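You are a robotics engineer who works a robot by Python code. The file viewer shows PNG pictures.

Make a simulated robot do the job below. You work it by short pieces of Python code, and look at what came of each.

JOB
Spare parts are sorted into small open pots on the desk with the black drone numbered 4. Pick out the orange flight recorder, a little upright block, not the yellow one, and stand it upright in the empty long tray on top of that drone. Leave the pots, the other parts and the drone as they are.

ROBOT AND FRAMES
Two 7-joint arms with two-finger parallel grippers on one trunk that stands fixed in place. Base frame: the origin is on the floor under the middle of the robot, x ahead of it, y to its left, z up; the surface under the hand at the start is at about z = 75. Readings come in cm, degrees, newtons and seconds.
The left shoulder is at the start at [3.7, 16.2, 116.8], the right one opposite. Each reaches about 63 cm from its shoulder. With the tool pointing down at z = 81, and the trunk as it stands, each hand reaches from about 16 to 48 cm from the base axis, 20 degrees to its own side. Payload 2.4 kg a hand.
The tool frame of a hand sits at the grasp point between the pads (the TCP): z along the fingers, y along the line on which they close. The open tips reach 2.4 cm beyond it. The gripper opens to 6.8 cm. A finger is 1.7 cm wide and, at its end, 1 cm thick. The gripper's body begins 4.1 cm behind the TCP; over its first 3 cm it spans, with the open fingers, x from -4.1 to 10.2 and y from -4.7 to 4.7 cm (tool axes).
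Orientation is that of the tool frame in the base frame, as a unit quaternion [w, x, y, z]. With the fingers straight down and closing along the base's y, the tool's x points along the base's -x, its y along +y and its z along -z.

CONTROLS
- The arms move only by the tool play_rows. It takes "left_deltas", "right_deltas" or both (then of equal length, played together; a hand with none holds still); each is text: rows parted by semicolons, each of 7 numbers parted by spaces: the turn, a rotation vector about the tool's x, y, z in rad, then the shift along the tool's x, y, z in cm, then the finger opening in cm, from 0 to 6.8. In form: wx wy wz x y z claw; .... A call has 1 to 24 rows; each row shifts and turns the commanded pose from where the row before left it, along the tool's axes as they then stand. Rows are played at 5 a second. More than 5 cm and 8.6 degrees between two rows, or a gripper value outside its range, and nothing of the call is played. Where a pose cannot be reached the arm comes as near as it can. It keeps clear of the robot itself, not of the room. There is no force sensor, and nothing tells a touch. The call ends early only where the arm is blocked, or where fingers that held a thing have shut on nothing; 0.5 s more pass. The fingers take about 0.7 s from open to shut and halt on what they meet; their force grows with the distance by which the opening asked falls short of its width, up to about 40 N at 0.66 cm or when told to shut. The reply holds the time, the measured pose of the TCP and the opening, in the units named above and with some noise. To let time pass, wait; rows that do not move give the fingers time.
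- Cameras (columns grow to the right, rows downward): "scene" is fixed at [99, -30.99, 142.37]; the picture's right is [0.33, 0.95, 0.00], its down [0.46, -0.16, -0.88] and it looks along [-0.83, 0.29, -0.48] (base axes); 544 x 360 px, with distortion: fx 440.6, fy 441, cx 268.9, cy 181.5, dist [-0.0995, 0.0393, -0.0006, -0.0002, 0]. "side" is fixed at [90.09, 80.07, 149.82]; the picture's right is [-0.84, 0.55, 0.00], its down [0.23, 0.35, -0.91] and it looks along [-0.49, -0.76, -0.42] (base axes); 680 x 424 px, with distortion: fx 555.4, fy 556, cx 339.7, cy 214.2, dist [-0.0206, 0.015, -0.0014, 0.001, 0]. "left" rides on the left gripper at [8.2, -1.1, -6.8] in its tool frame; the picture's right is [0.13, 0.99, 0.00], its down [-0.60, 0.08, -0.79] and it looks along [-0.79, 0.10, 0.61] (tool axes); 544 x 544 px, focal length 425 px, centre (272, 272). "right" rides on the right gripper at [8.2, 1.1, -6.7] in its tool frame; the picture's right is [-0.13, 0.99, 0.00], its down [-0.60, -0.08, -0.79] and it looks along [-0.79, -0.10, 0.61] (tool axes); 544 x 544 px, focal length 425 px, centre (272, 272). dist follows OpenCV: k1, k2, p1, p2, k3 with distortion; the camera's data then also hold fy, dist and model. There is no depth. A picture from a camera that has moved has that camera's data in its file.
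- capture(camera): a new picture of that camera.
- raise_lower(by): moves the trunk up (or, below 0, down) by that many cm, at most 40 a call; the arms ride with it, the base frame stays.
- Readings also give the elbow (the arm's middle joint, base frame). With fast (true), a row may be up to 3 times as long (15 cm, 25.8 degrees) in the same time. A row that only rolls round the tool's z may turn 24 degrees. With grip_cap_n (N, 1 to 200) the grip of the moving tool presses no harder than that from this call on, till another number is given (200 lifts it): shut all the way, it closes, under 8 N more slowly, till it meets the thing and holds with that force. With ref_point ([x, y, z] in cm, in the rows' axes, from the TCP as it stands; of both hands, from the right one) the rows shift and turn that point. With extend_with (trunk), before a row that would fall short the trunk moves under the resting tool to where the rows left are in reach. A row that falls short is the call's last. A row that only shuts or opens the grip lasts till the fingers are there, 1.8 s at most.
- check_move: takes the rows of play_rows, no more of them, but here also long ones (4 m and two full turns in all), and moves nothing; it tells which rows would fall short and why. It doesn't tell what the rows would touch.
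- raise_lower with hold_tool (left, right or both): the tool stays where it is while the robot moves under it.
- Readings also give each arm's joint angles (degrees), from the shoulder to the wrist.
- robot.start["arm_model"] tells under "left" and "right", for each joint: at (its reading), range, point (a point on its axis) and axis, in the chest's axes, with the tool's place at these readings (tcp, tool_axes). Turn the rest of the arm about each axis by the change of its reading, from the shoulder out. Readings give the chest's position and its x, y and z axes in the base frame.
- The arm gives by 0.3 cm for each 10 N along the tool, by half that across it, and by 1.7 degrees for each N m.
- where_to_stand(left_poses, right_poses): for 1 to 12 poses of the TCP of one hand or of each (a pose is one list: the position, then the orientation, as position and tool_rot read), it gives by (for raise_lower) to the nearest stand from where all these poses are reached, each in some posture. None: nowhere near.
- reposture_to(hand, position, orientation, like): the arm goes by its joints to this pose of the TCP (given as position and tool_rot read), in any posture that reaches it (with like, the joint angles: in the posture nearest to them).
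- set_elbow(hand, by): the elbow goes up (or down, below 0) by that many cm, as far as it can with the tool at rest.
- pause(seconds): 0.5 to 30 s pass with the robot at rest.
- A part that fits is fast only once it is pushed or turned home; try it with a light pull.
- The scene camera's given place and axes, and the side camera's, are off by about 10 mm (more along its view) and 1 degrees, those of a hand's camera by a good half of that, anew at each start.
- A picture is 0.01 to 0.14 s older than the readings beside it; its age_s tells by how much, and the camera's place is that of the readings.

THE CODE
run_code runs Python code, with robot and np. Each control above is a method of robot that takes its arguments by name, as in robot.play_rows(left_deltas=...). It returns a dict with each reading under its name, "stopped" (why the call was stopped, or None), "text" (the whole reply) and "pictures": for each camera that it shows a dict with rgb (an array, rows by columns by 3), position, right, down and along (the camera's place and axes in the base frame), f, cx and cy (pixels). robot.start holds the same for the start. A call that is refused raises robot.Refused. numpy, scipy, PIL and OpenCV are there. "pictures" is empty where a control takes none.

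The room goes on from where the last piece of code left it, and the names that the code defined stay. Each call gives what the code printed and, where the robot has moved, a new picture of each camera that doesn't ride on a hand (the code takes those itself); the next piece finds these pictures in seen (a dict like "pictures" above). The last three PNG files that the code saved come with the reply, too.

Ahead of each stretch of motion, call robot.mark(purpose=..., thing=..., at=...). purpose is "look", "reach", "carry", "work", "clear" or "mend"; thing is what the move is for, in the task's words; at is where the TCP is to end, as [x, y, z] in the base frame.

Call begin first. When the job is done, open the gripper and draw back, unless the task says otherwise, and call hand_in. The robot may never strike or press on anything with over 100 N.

Request:
begin()

```text
The code runs in /workdir/runs/start0.
time_s: 0.0
left_position: [40.18, 9.32, 122.82]
left_tool_rot: [-0.001, -0.001, 1.0, 0.001]
left_opening: 6.8
left_joint angles: [126.3, 17.7, -89.2, 56.0, -69.2, 115.2, -136.8]
left_elbow: [23.44, 21.12, 129.36]
right_position: [36.97, -26.43, 126.27]
right_tool_rot: [-0.001, 0.0, 1.0, 0.001]
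right_opening: 6.8
right_joint angles: [147.8, 37.6, -122.4, 56.9, -57.8, 115.2, -165.4]
right_elbow: [16.99, -29.12, 132.67]
trunk travel left (down, up): [-38.2, 46.7]
chest position: [2.26, -0.08, 116.92]
chest axes: [[0.9971, 0.0003, -0.076], [-0.0002, 1.0, 0.001], [0.076, -0.0009, 0.9971]]
at 0 s; pictures: scene, side
```

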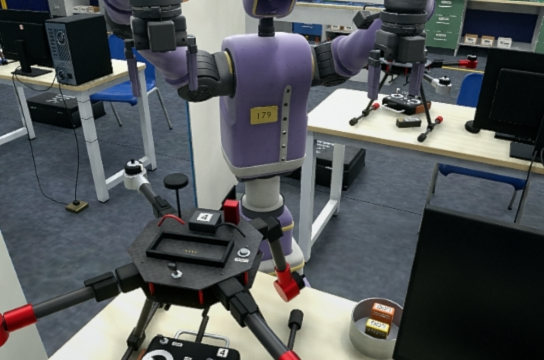

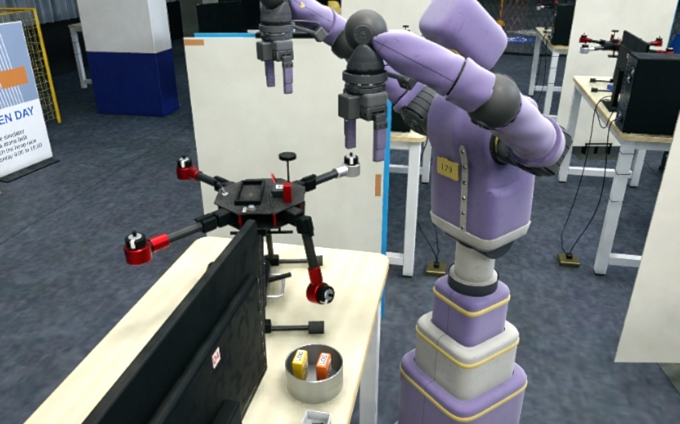

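```python
import cv2, json
from PIL import Image
print(robot.start.keys())
print(robot.start['arm_model'])
P={}
for c in ['scene','side','left','right']:
    r=robot.capture(camera=c)
    P[c]=r['pictures'][c]
    print(c,{k:v for k,v in P[c].items() if k!='rgb'})
def save(name,img,scale=1,box=None):
    if box: img=img[box[1]:box[3],box[0]:box[2]]
    img=cv2.resize(np.ascontiguousarray(img),None,fx=scale,fy=scale,interpolation=cv2.INTER_CUBIC)
    Image.fromarray(img).save(name)
save('l.png',P['left']['rgb'],2);save('r.png',P['right']['rgb'],2);save('s.png',P['scene']['rgb'],3)
```

```text
dict_keys(['stopped', 'text', 'time_s', 'left_position', 'left_tool_rot', 'left_opening', 'left_joint angles', 'left_elbow', 'right_position', 'right_tool_rot', 'right_opening', 'right_joint angles', 'right_elbow', 'trunk travel left (down, up)', 'chest position', 'chest axes', 'pictures', 'arm_model'])
{'left': {'at': [126.31, 17.73, -89.24, 55.97, -69.18, 115.2, -136.83], 'range': [[-66.0, 170.0], [-23.0, 147.0], [-147.0, 147.0], [2.0, 144.0], [-164.0, 164.0], [-115.0, 115.0], [-172.0, 172.0]], 'point': [[1.4, 10.22, -0.01], [1.4, 16.34, -0.01], [6.89, 18.52, 4.06], [20.32, 21.14, 14.07], [26.04, 18.82, 18.4], [35.4, 9.54, 25.57], [35.84, 9.53, 20.08]], 'axis': [[-0.0001, -1.0, 0.001], [-0.5963, 0.0008, 0.8028], [-0.7647, -0.305, -0.5677], [0.5994, -0.0134, -0.8003], [-0.6239, 0.6186, -0.4776], [0.6818, 0.7296, 0.0542], [-0.08, 0.0007, 0.9968]], 'slides': [False, False, False, False, False, False, False], 'tcp': [36.73, 9.53, 9.02], 'tool_axes': [[-0.9968, -0.0003, -0.08], [-0.0002, 1.0, -0.0007], [0.08, -0.0007, -0.9968]]}, 'right': {'at': [147.76, 37.58, -122.43, 56.91, -57.8, 115.25, -165.41], 'range': [[-66.0, 170.0], [-23.0, 147.0], [-147.0, 147.0], [2.0, 144.0], [-164.0, 164.0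], [-115.0, 115.0], [-172.0, 172.0]], 'point': [[1.4, -10.0, 0.01], [1.4, -16.11, 0.02], [4.41, -20.48, 4.85], [13.34, -28.93, 16.52], [19.14, -29.62, 21.27], [31.73, -26.19, 28.71], [32.17, -26.2, 23.22]], 'axis': [[-0.0001, -1.0, 0.001], [0.8485, -0.0006, -0.5292], [0.4193, -0.6092, 0.673], [-0.543, 0.4258, 0.7238], [0.8385, 0.2279, 0.495], [-0.2506, 0.9678, -0.0211], [0.0801, -0.001, -0.9968]], 'slides': [False, False, False, False, False, False, False], 'tcp': [33.06, -26.21, 12.16], 'tool_axes': [[-0.9968, 0.0004, -0.0801], [0.0005, 1.0, -0.001], [0.0801, -0.001, -0.9968]]}}
scene {'position': array([ 99.  , -30.99, 142.37]), 'right': array([0.3253, 0.9456, 0.    ]), 'down': array([ 0.4551, -0.1565, -0.8766]), 'along': array([-0.8289,  0.2851, -0.4813]), 'f': 440.6, 'cx': 268.9, 'cy': 181.5, 'fy': 441.0, 'dist': array([-0.0995,  0.0393, -0.0006, -0.0002,  0.    ]), 'model': 'radial', 'age_s': 0.067}
side {'position': array([ 90.09,  80.07, 149.82]), 'right': array([-0.8376,  0.5463,  0.    ]), 'down': array([ 0.2314,  0.3548, -0.9059]), 'along': array([-0.4949, -0.7587, -0.4236]), 'f': 555.4, 'cx': 339.7, 'cy': 214.2, 'fy': 556.0, 'dist': array([-0.0206,  0.015 , -0.0014,  0.001 ,  0.    ]), 'model': 'radial', 'age_s': 0.092}
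left {'position': array([ 32.  ,   8.25, 129.68]), 'right': array([-0.1297,  0.9916,  0.0019]), 'down': array([0.6059, 0.0778, 0.7918]), 'along': array([ 0.785 ,  0.1038, -0.6108]), 'f': 424.8, 'cx': 272.0, 'cy': 272.0, 'age_s': 0.026}
right {'position': array([ 28.58, -25.51, 133.06]), 'right': array([ 1.282e-01,  9.918e-01, -3.000e-04]), 'down': array([ 0.6047, -0.078 ,  0.7926]), 'along': array([ 0.786 , -0.1018, -0.6097]), 'f': 424.8, 'cx': 272.0, 'cy': 272.0, 'age_s': 0.047}
at 0 s; pictures: l.png, r.png, s.png
```

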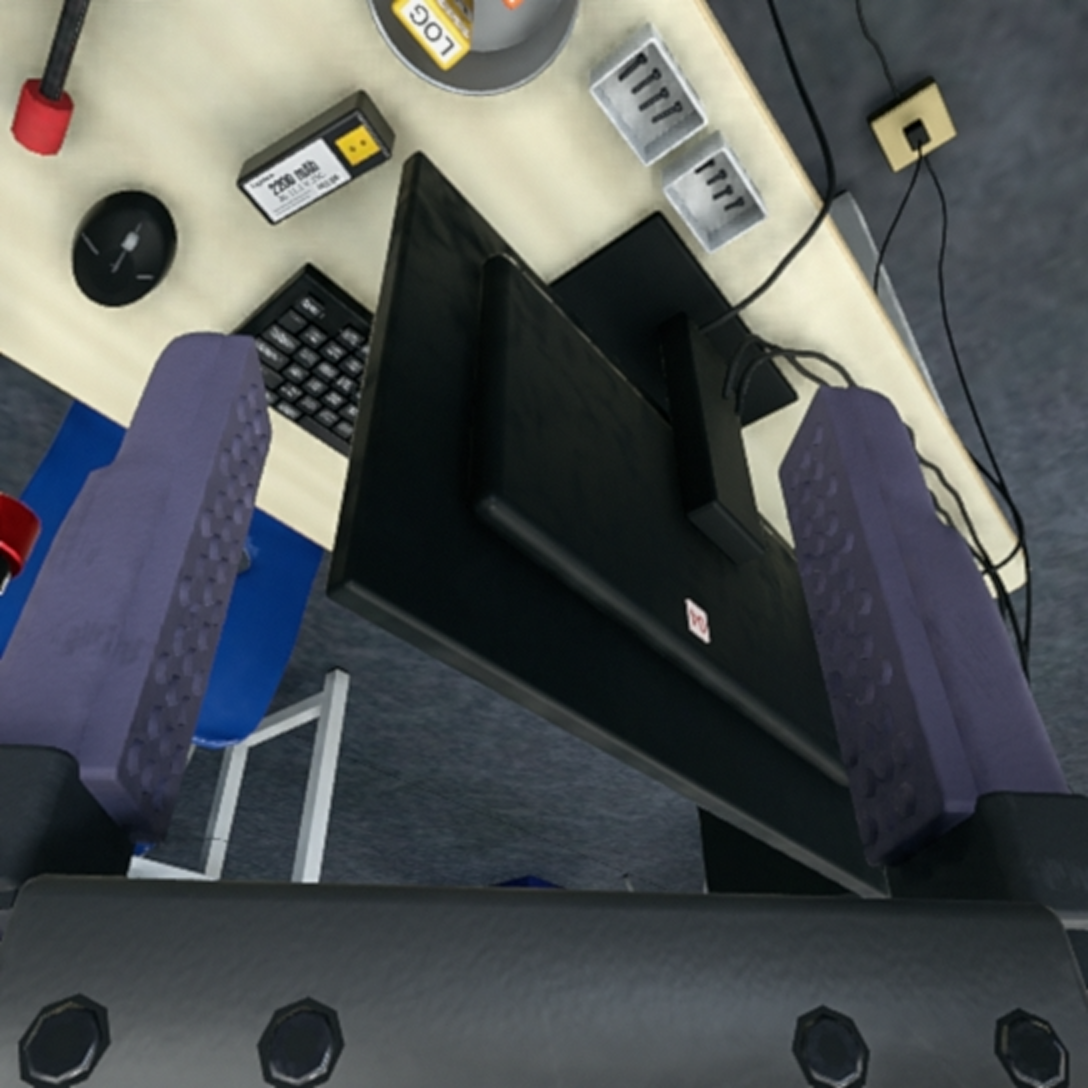

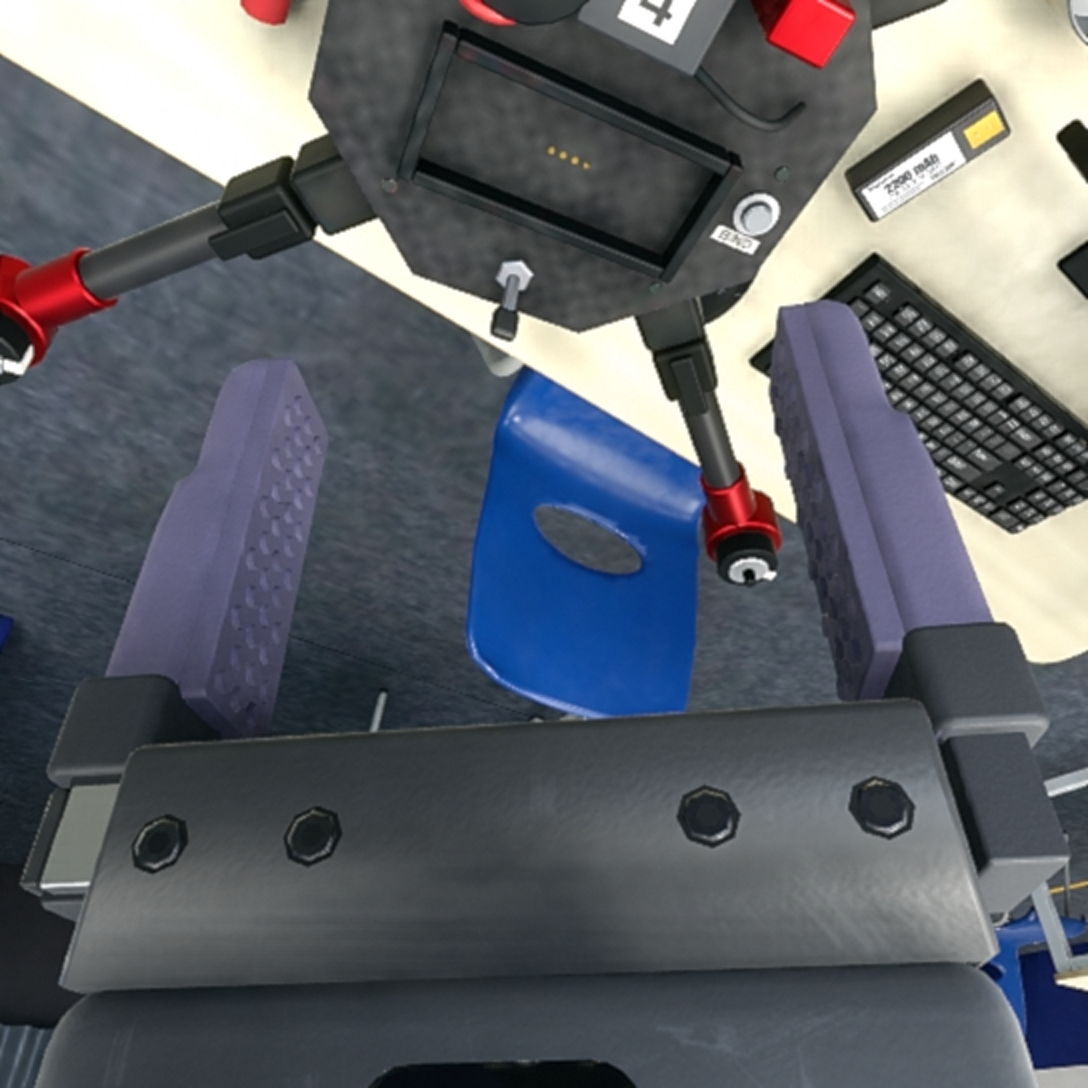

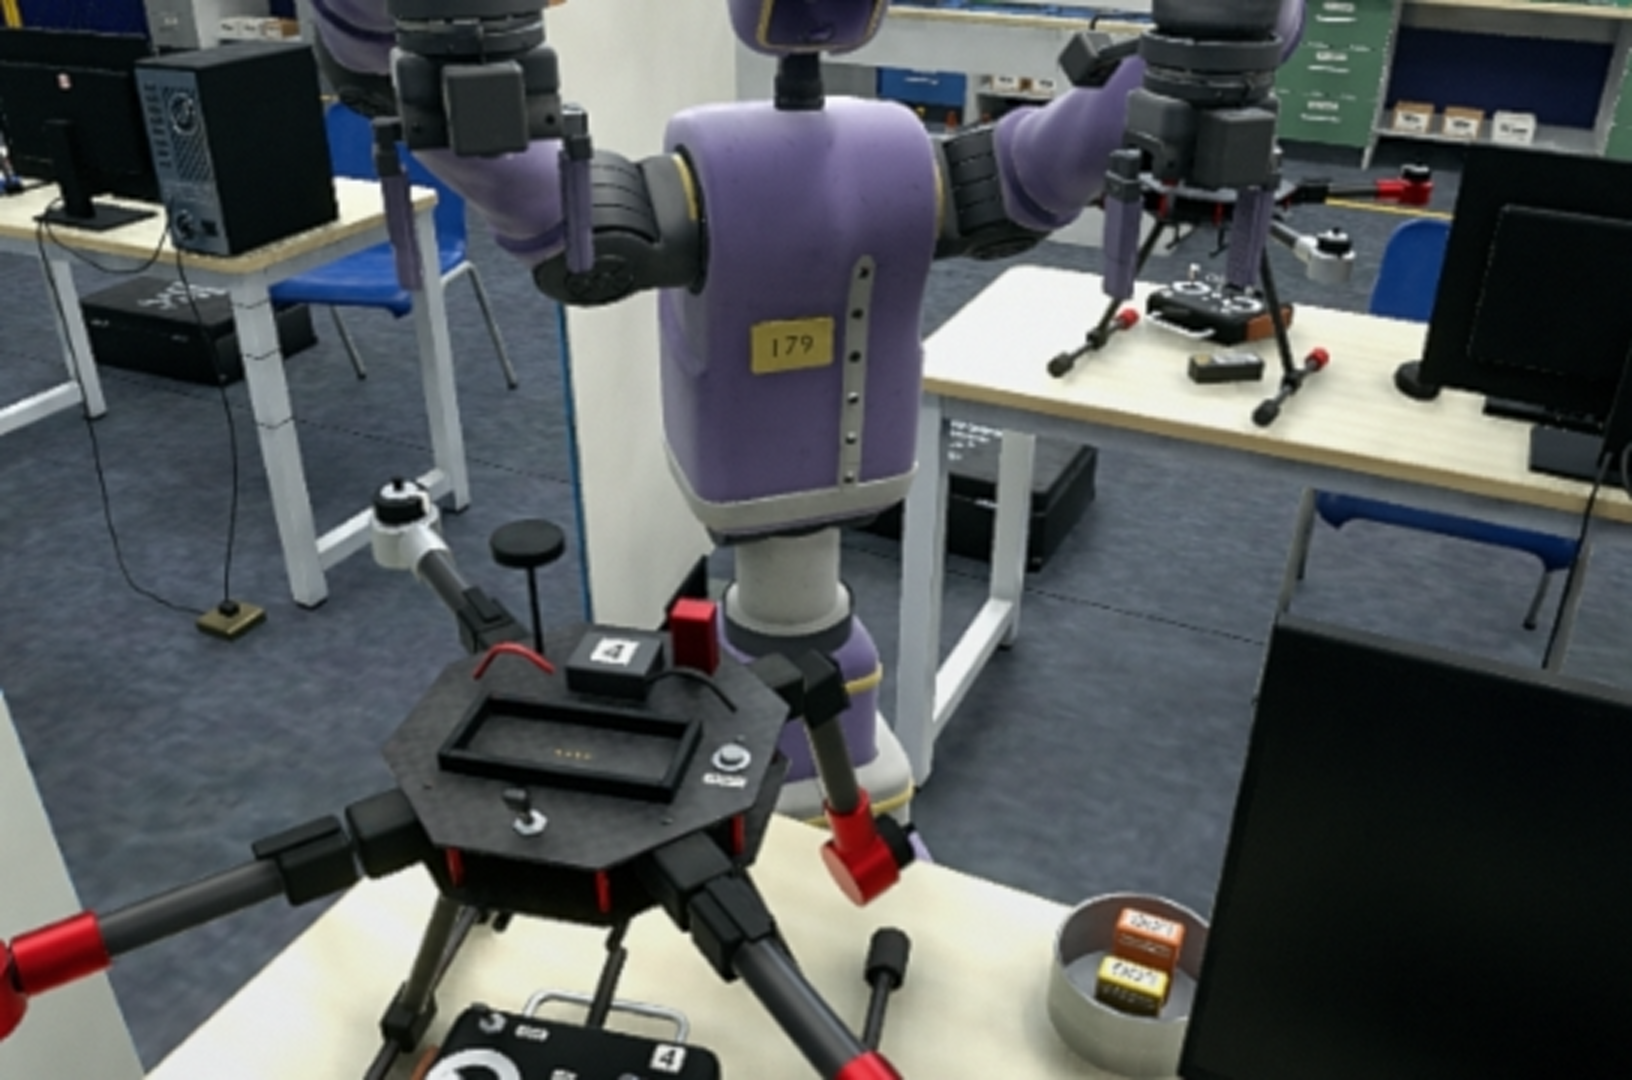

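```python
def grid(name,img,box,scale,step=10):
    im=cv2.resize(np.ascontiguousarray(img[box[1]:box[3],box[0]:box[2]]),None,fx=scale,fy=scale,interpolation=cv2.INTER_CUBIC)
    for x in range((box[0]//step+1)*step,box[2],step):
        X=int((x-box[0]+.5)*scale); cv2.line(im,(X,0),(X,8),(0,255,0),1); cv2.putText(im,str(x),(X-12,22),0,.4,(0,255,0),1)
    for y in range((box[1]//step+1)*step,box[3],step):
        Y=int((y-box[1]+.5)*scale); cv2.line(im,(0,Y),(8,Y),(0,255,0),1); cv2.putText(im,str(y),(10,Y+4),0,.4,(0,255,0),1)
    Image.fromarray(im).save(name)
def avg(c,n=8):
    ims=[robot.capture(camera=c)['pictures'][c] for i in range(n)]
    p=dict(ims[0]); p['rgb']=np.mean([i['rgb'].astype(float) for i in ims],0).round().astype(np.uint8)
    for k in ['position','right','down','along']: p[k]=np.mean([i[k] for i in ims],0)
    return p
for c in P: P[c]=avg(c)
grid('a.png',P['scene']['rgb'],(335,280,425,360),12)
grid('b.png',P['side']['rgb'],(270,334,360,424),12)
save('c.png',P['side']['rgb'],2.4)
```

```text
at 0 s; pictures: a.png, b.png, c.png
```

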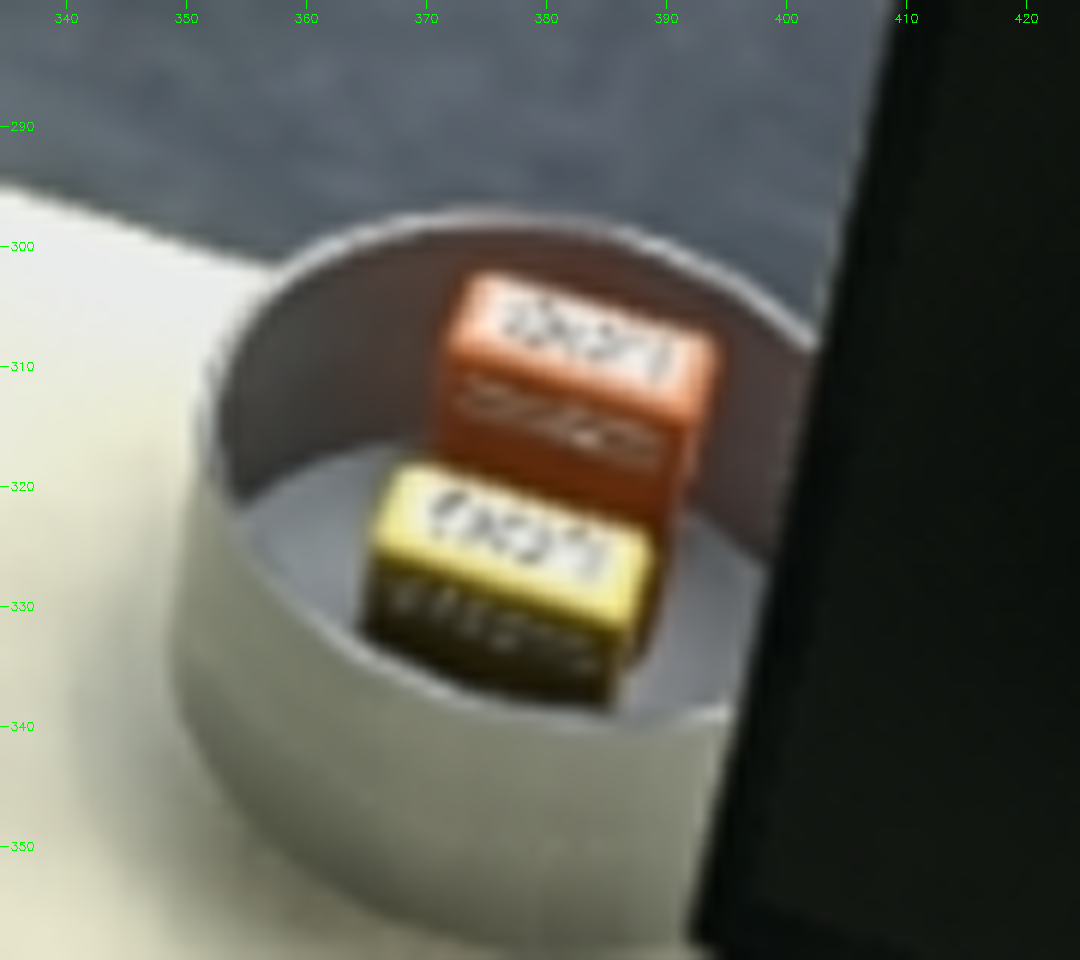

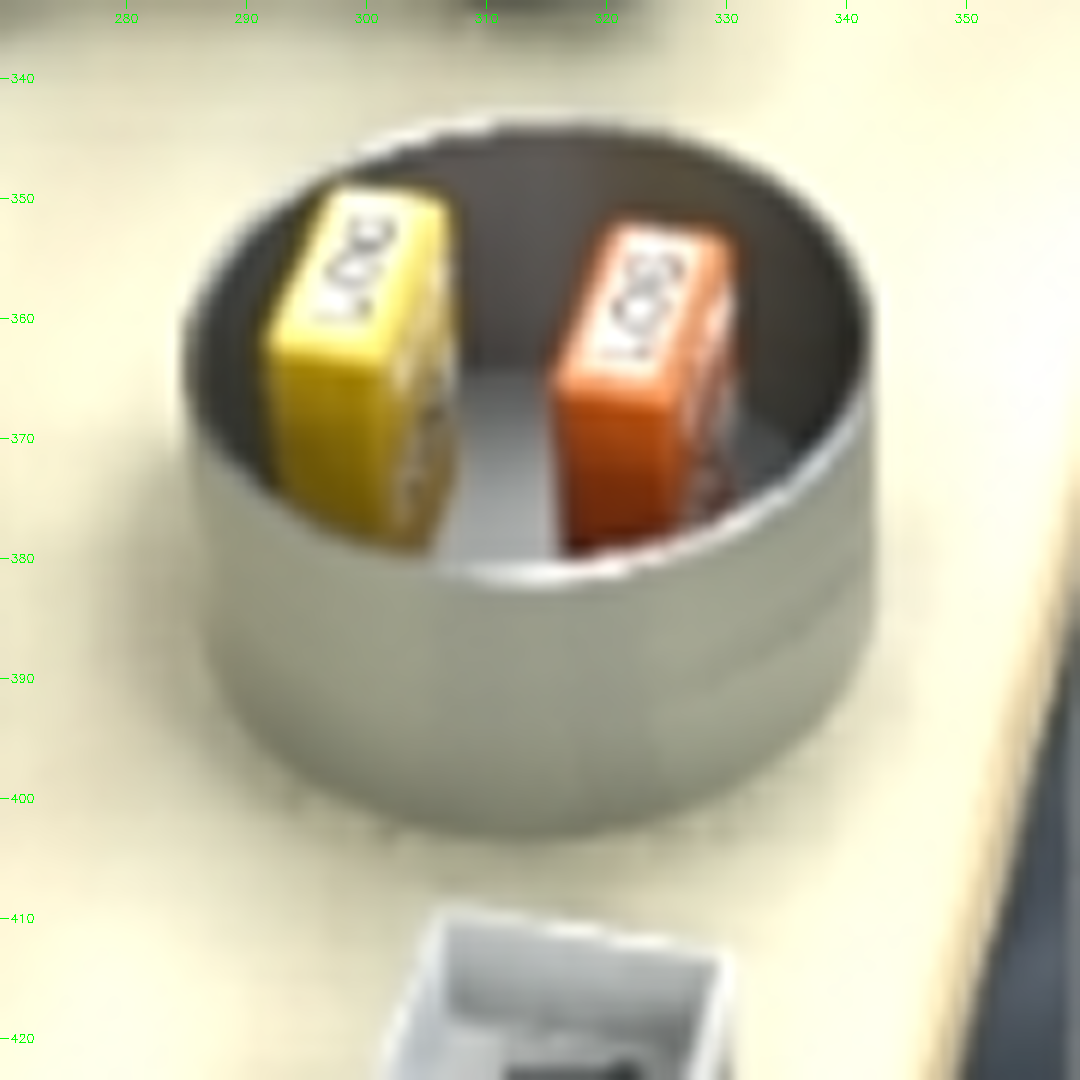

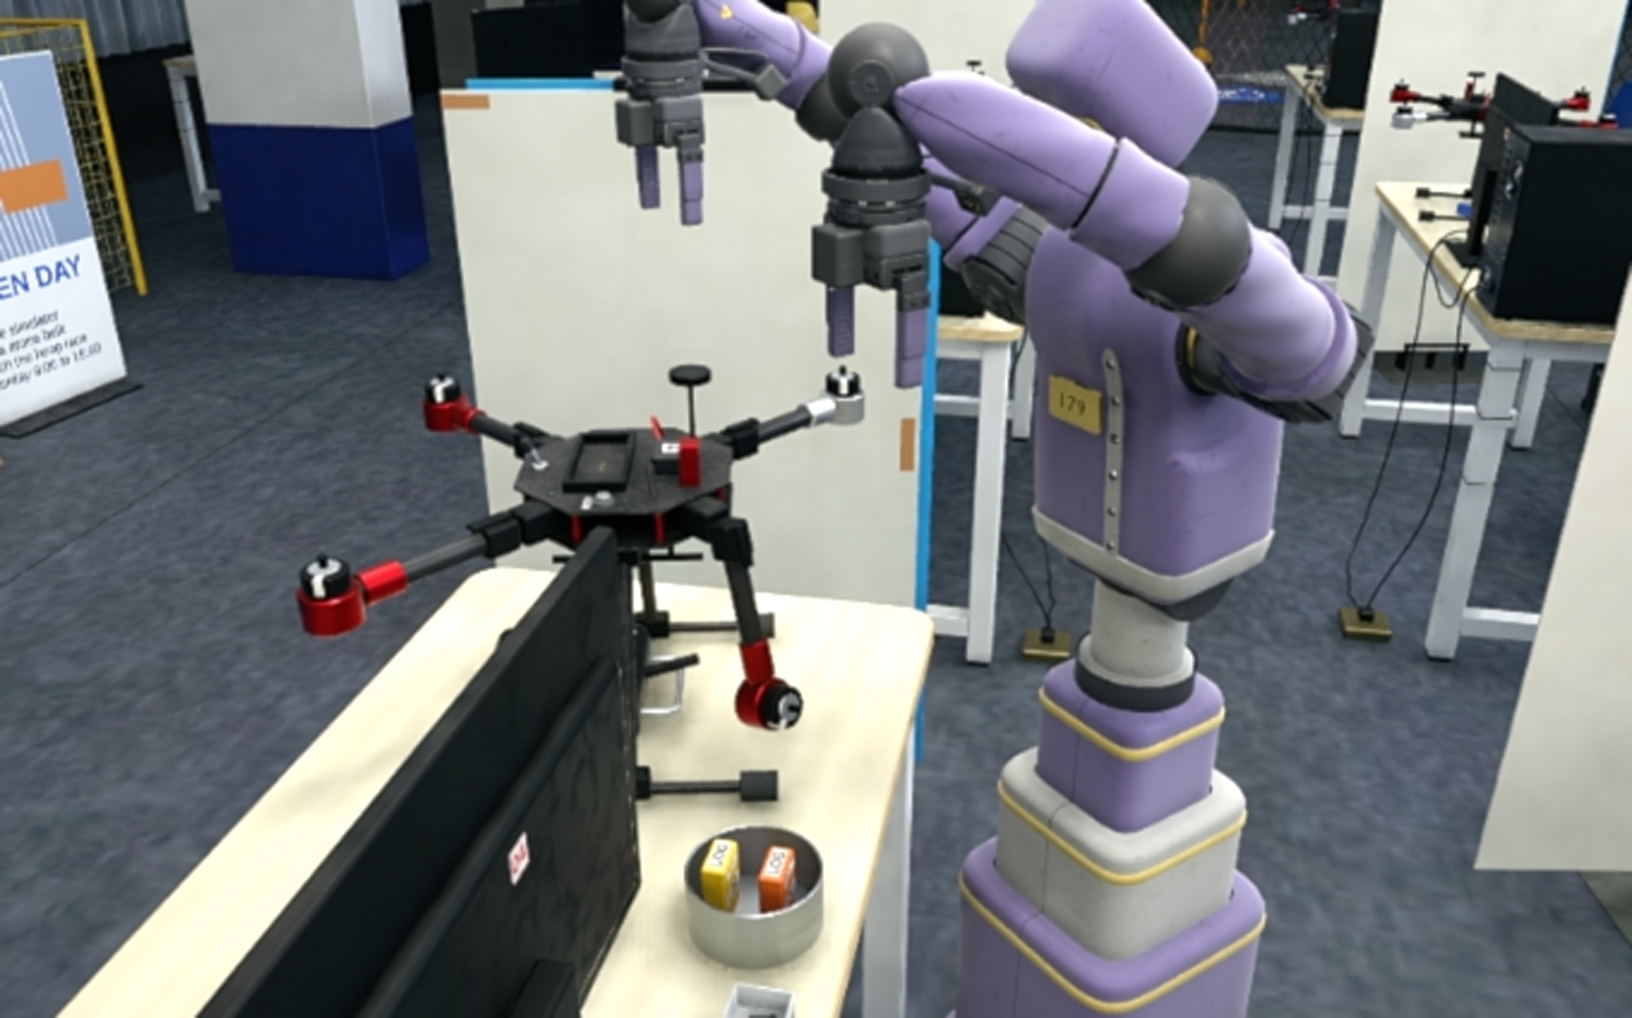

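```python
def gam(img,g=.6): return (255*(img/255.)**g).astype(np.uint8)
grid('a.png',gam(P['scene']['rgb']),(120,165,280,305),8)
grid('b.png',gam(P['side']['rgb']),(205,145,325,235),11)
grid('c.png',gam(P['right']['rgb']),(140,0,450,190),5,20)
```

```text
at 0 s; pictures: a.png, b.png, c.png
```

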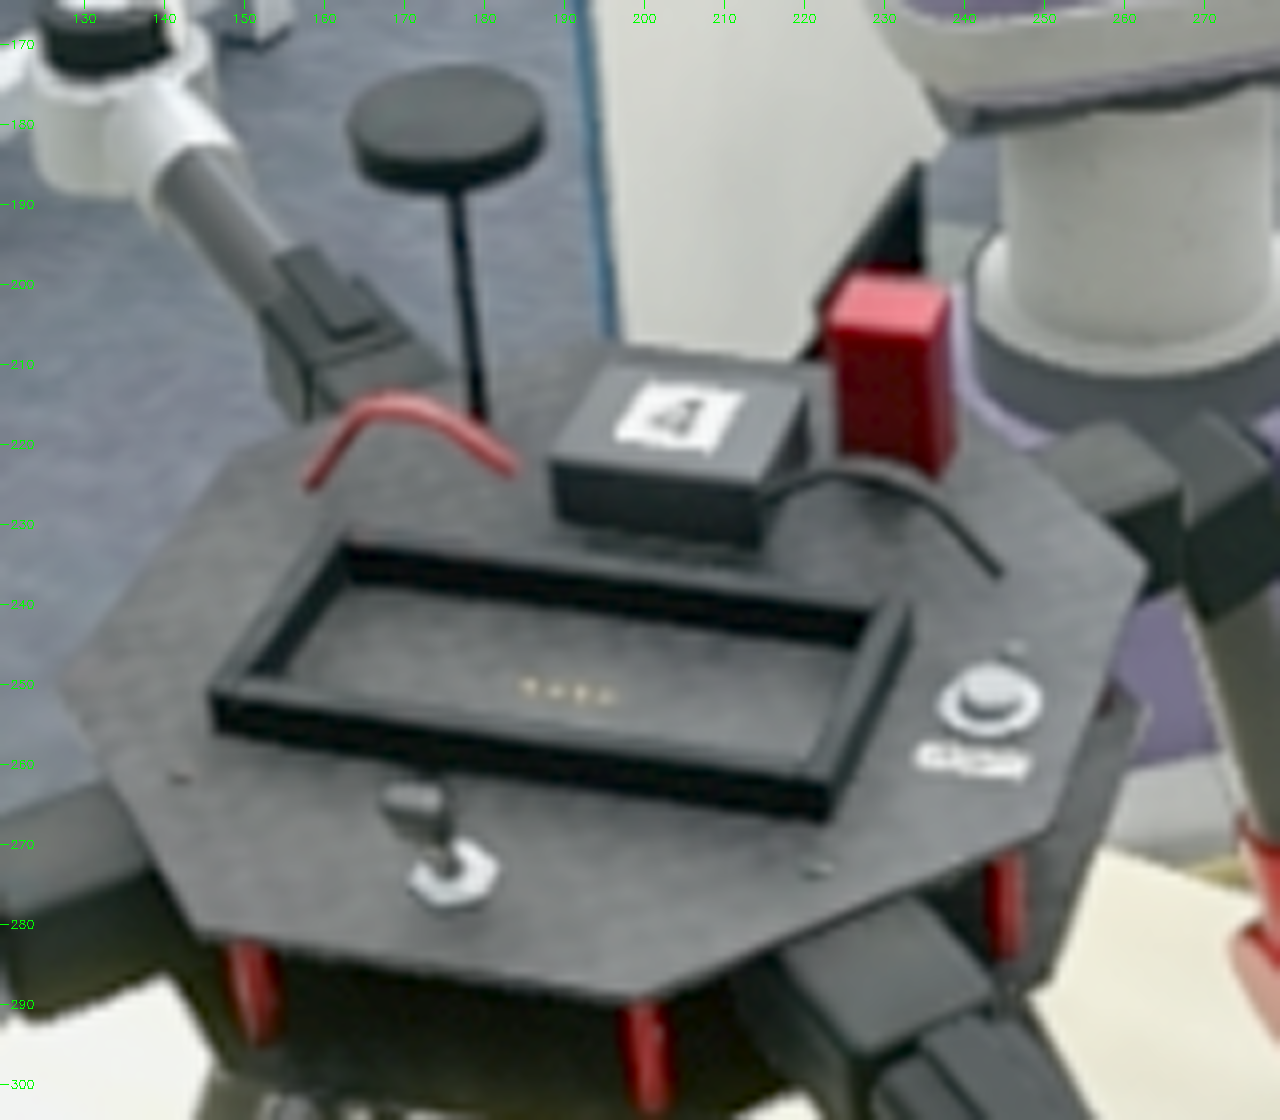

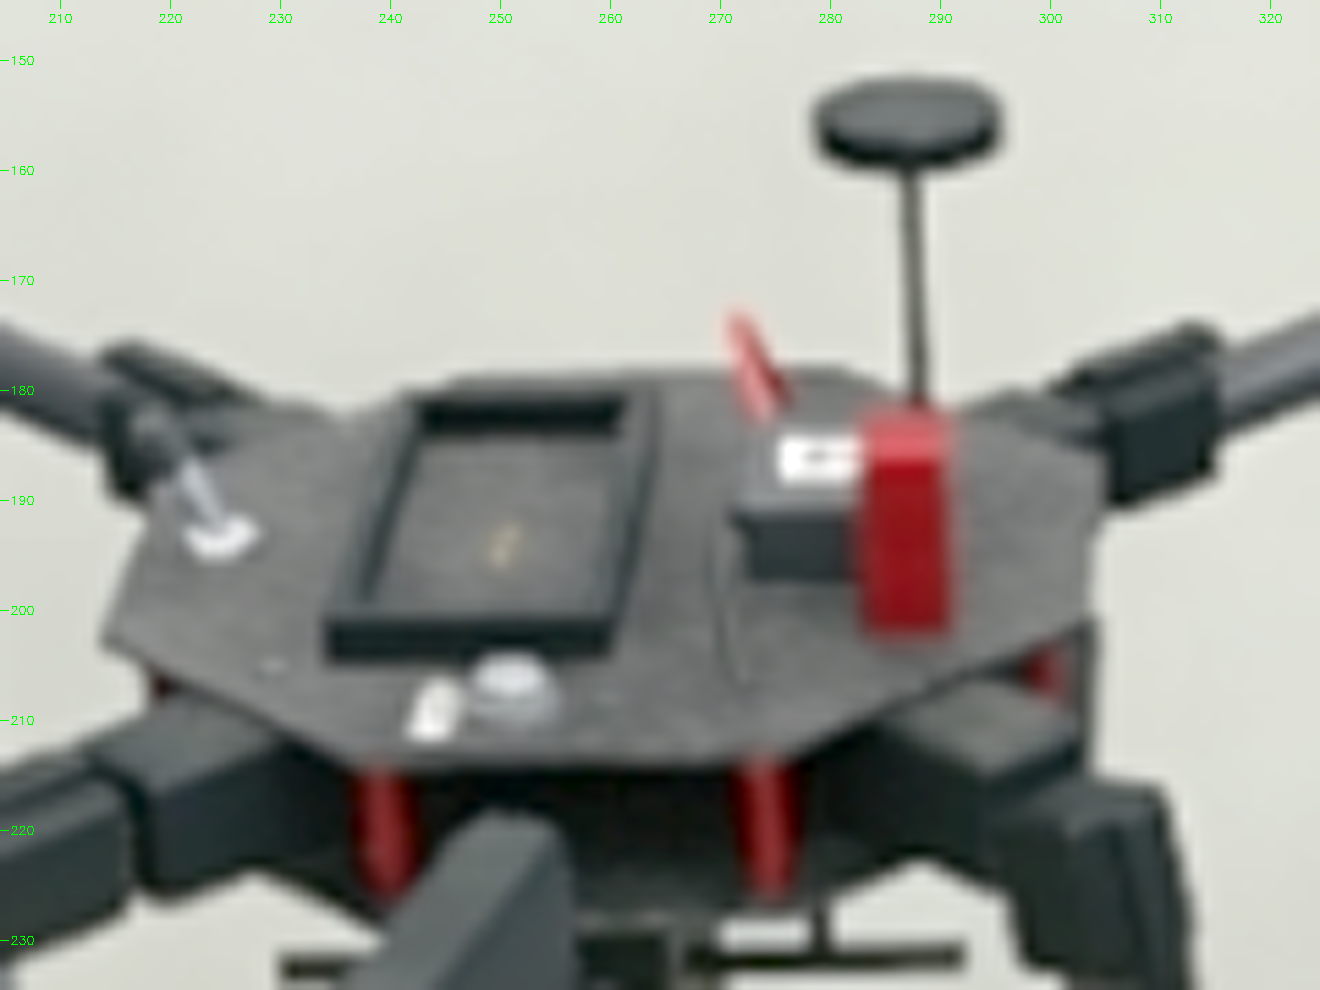

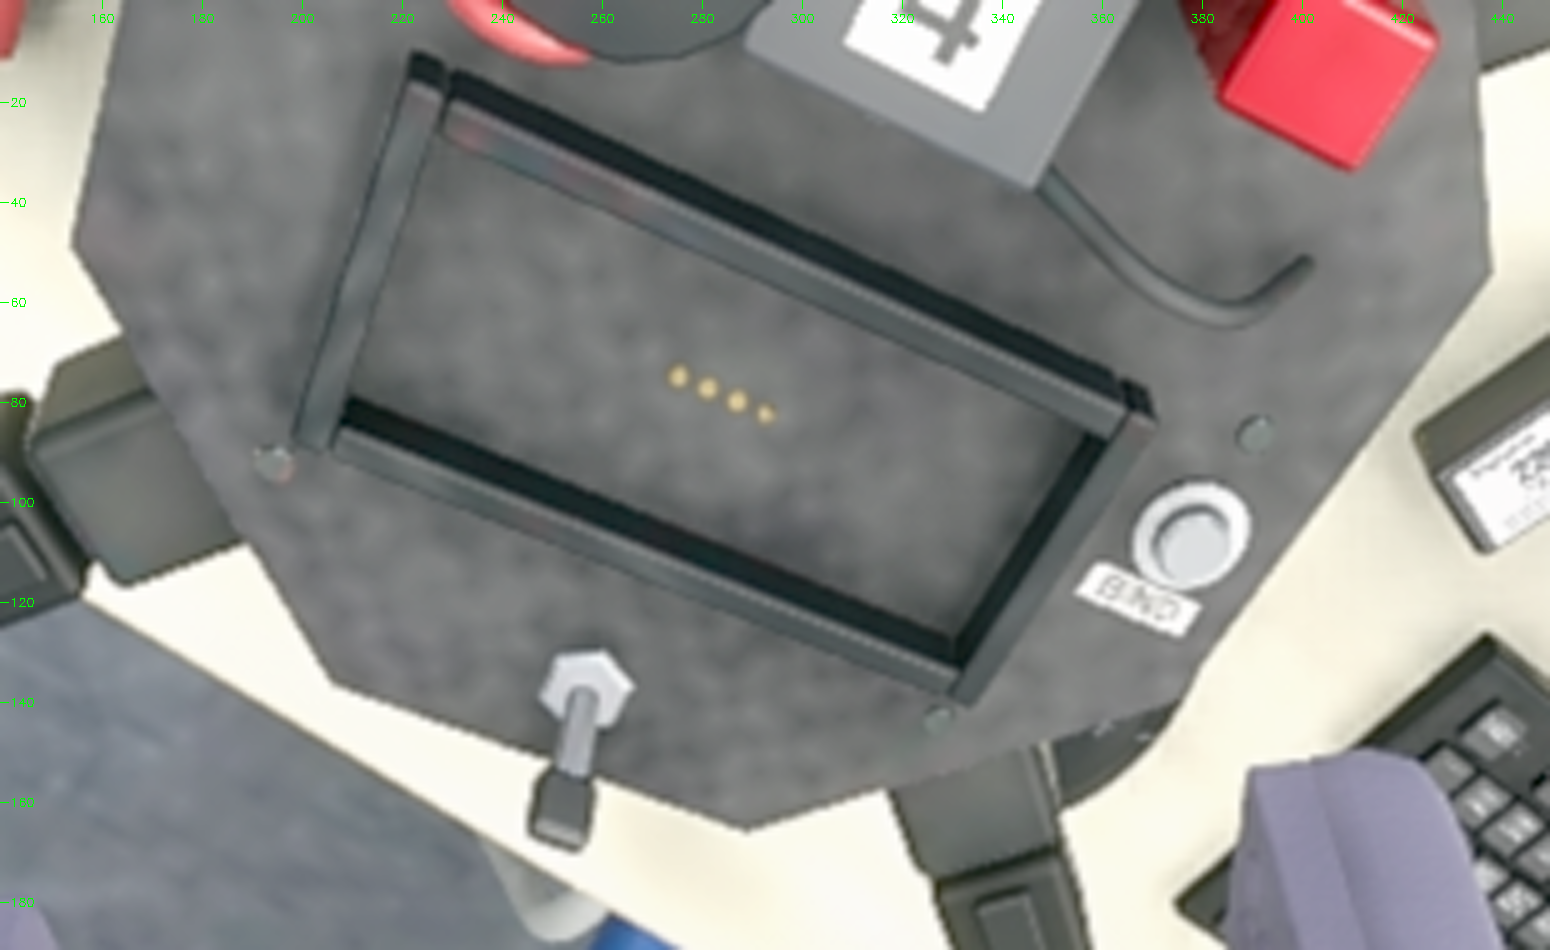

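```python
grid('a.png',gam(P['left']['rgb'],.8),(100,0,400,180),5,20)
grid('b.png',gam(P['right']['rgb'],.8),(364,0,544,180),6,20)
a=np.hstack([cv2.resize(gam(P['scene']['rgb'])[30:110,115:215],None,fx=7,fy=7,interpolation=cv2.INTER_CUBIC),cv2.resize(gam(P['scene']['rgb'])[30:110,345:445],None,fx=7,fy=7,interpolation=cv2.INTER_CUBIC)])
b=np.hstack([cv2.resize(gam(P['side']['rgb'])[30:110,230:330],None,fx=7,fy=7,interpolation=cv2.INTER_CUBIC),cv2.resize(gam(P['side']['rgb'])[90:170,310:410],None,fx=7,fy=7,interpolation=cv2.INTER_CUBIC)])
Image.fromarray(np.vstack([a,b])).save('c.png')
```

```text
at 0 s; pictures: a.png, b.png, c.png
```

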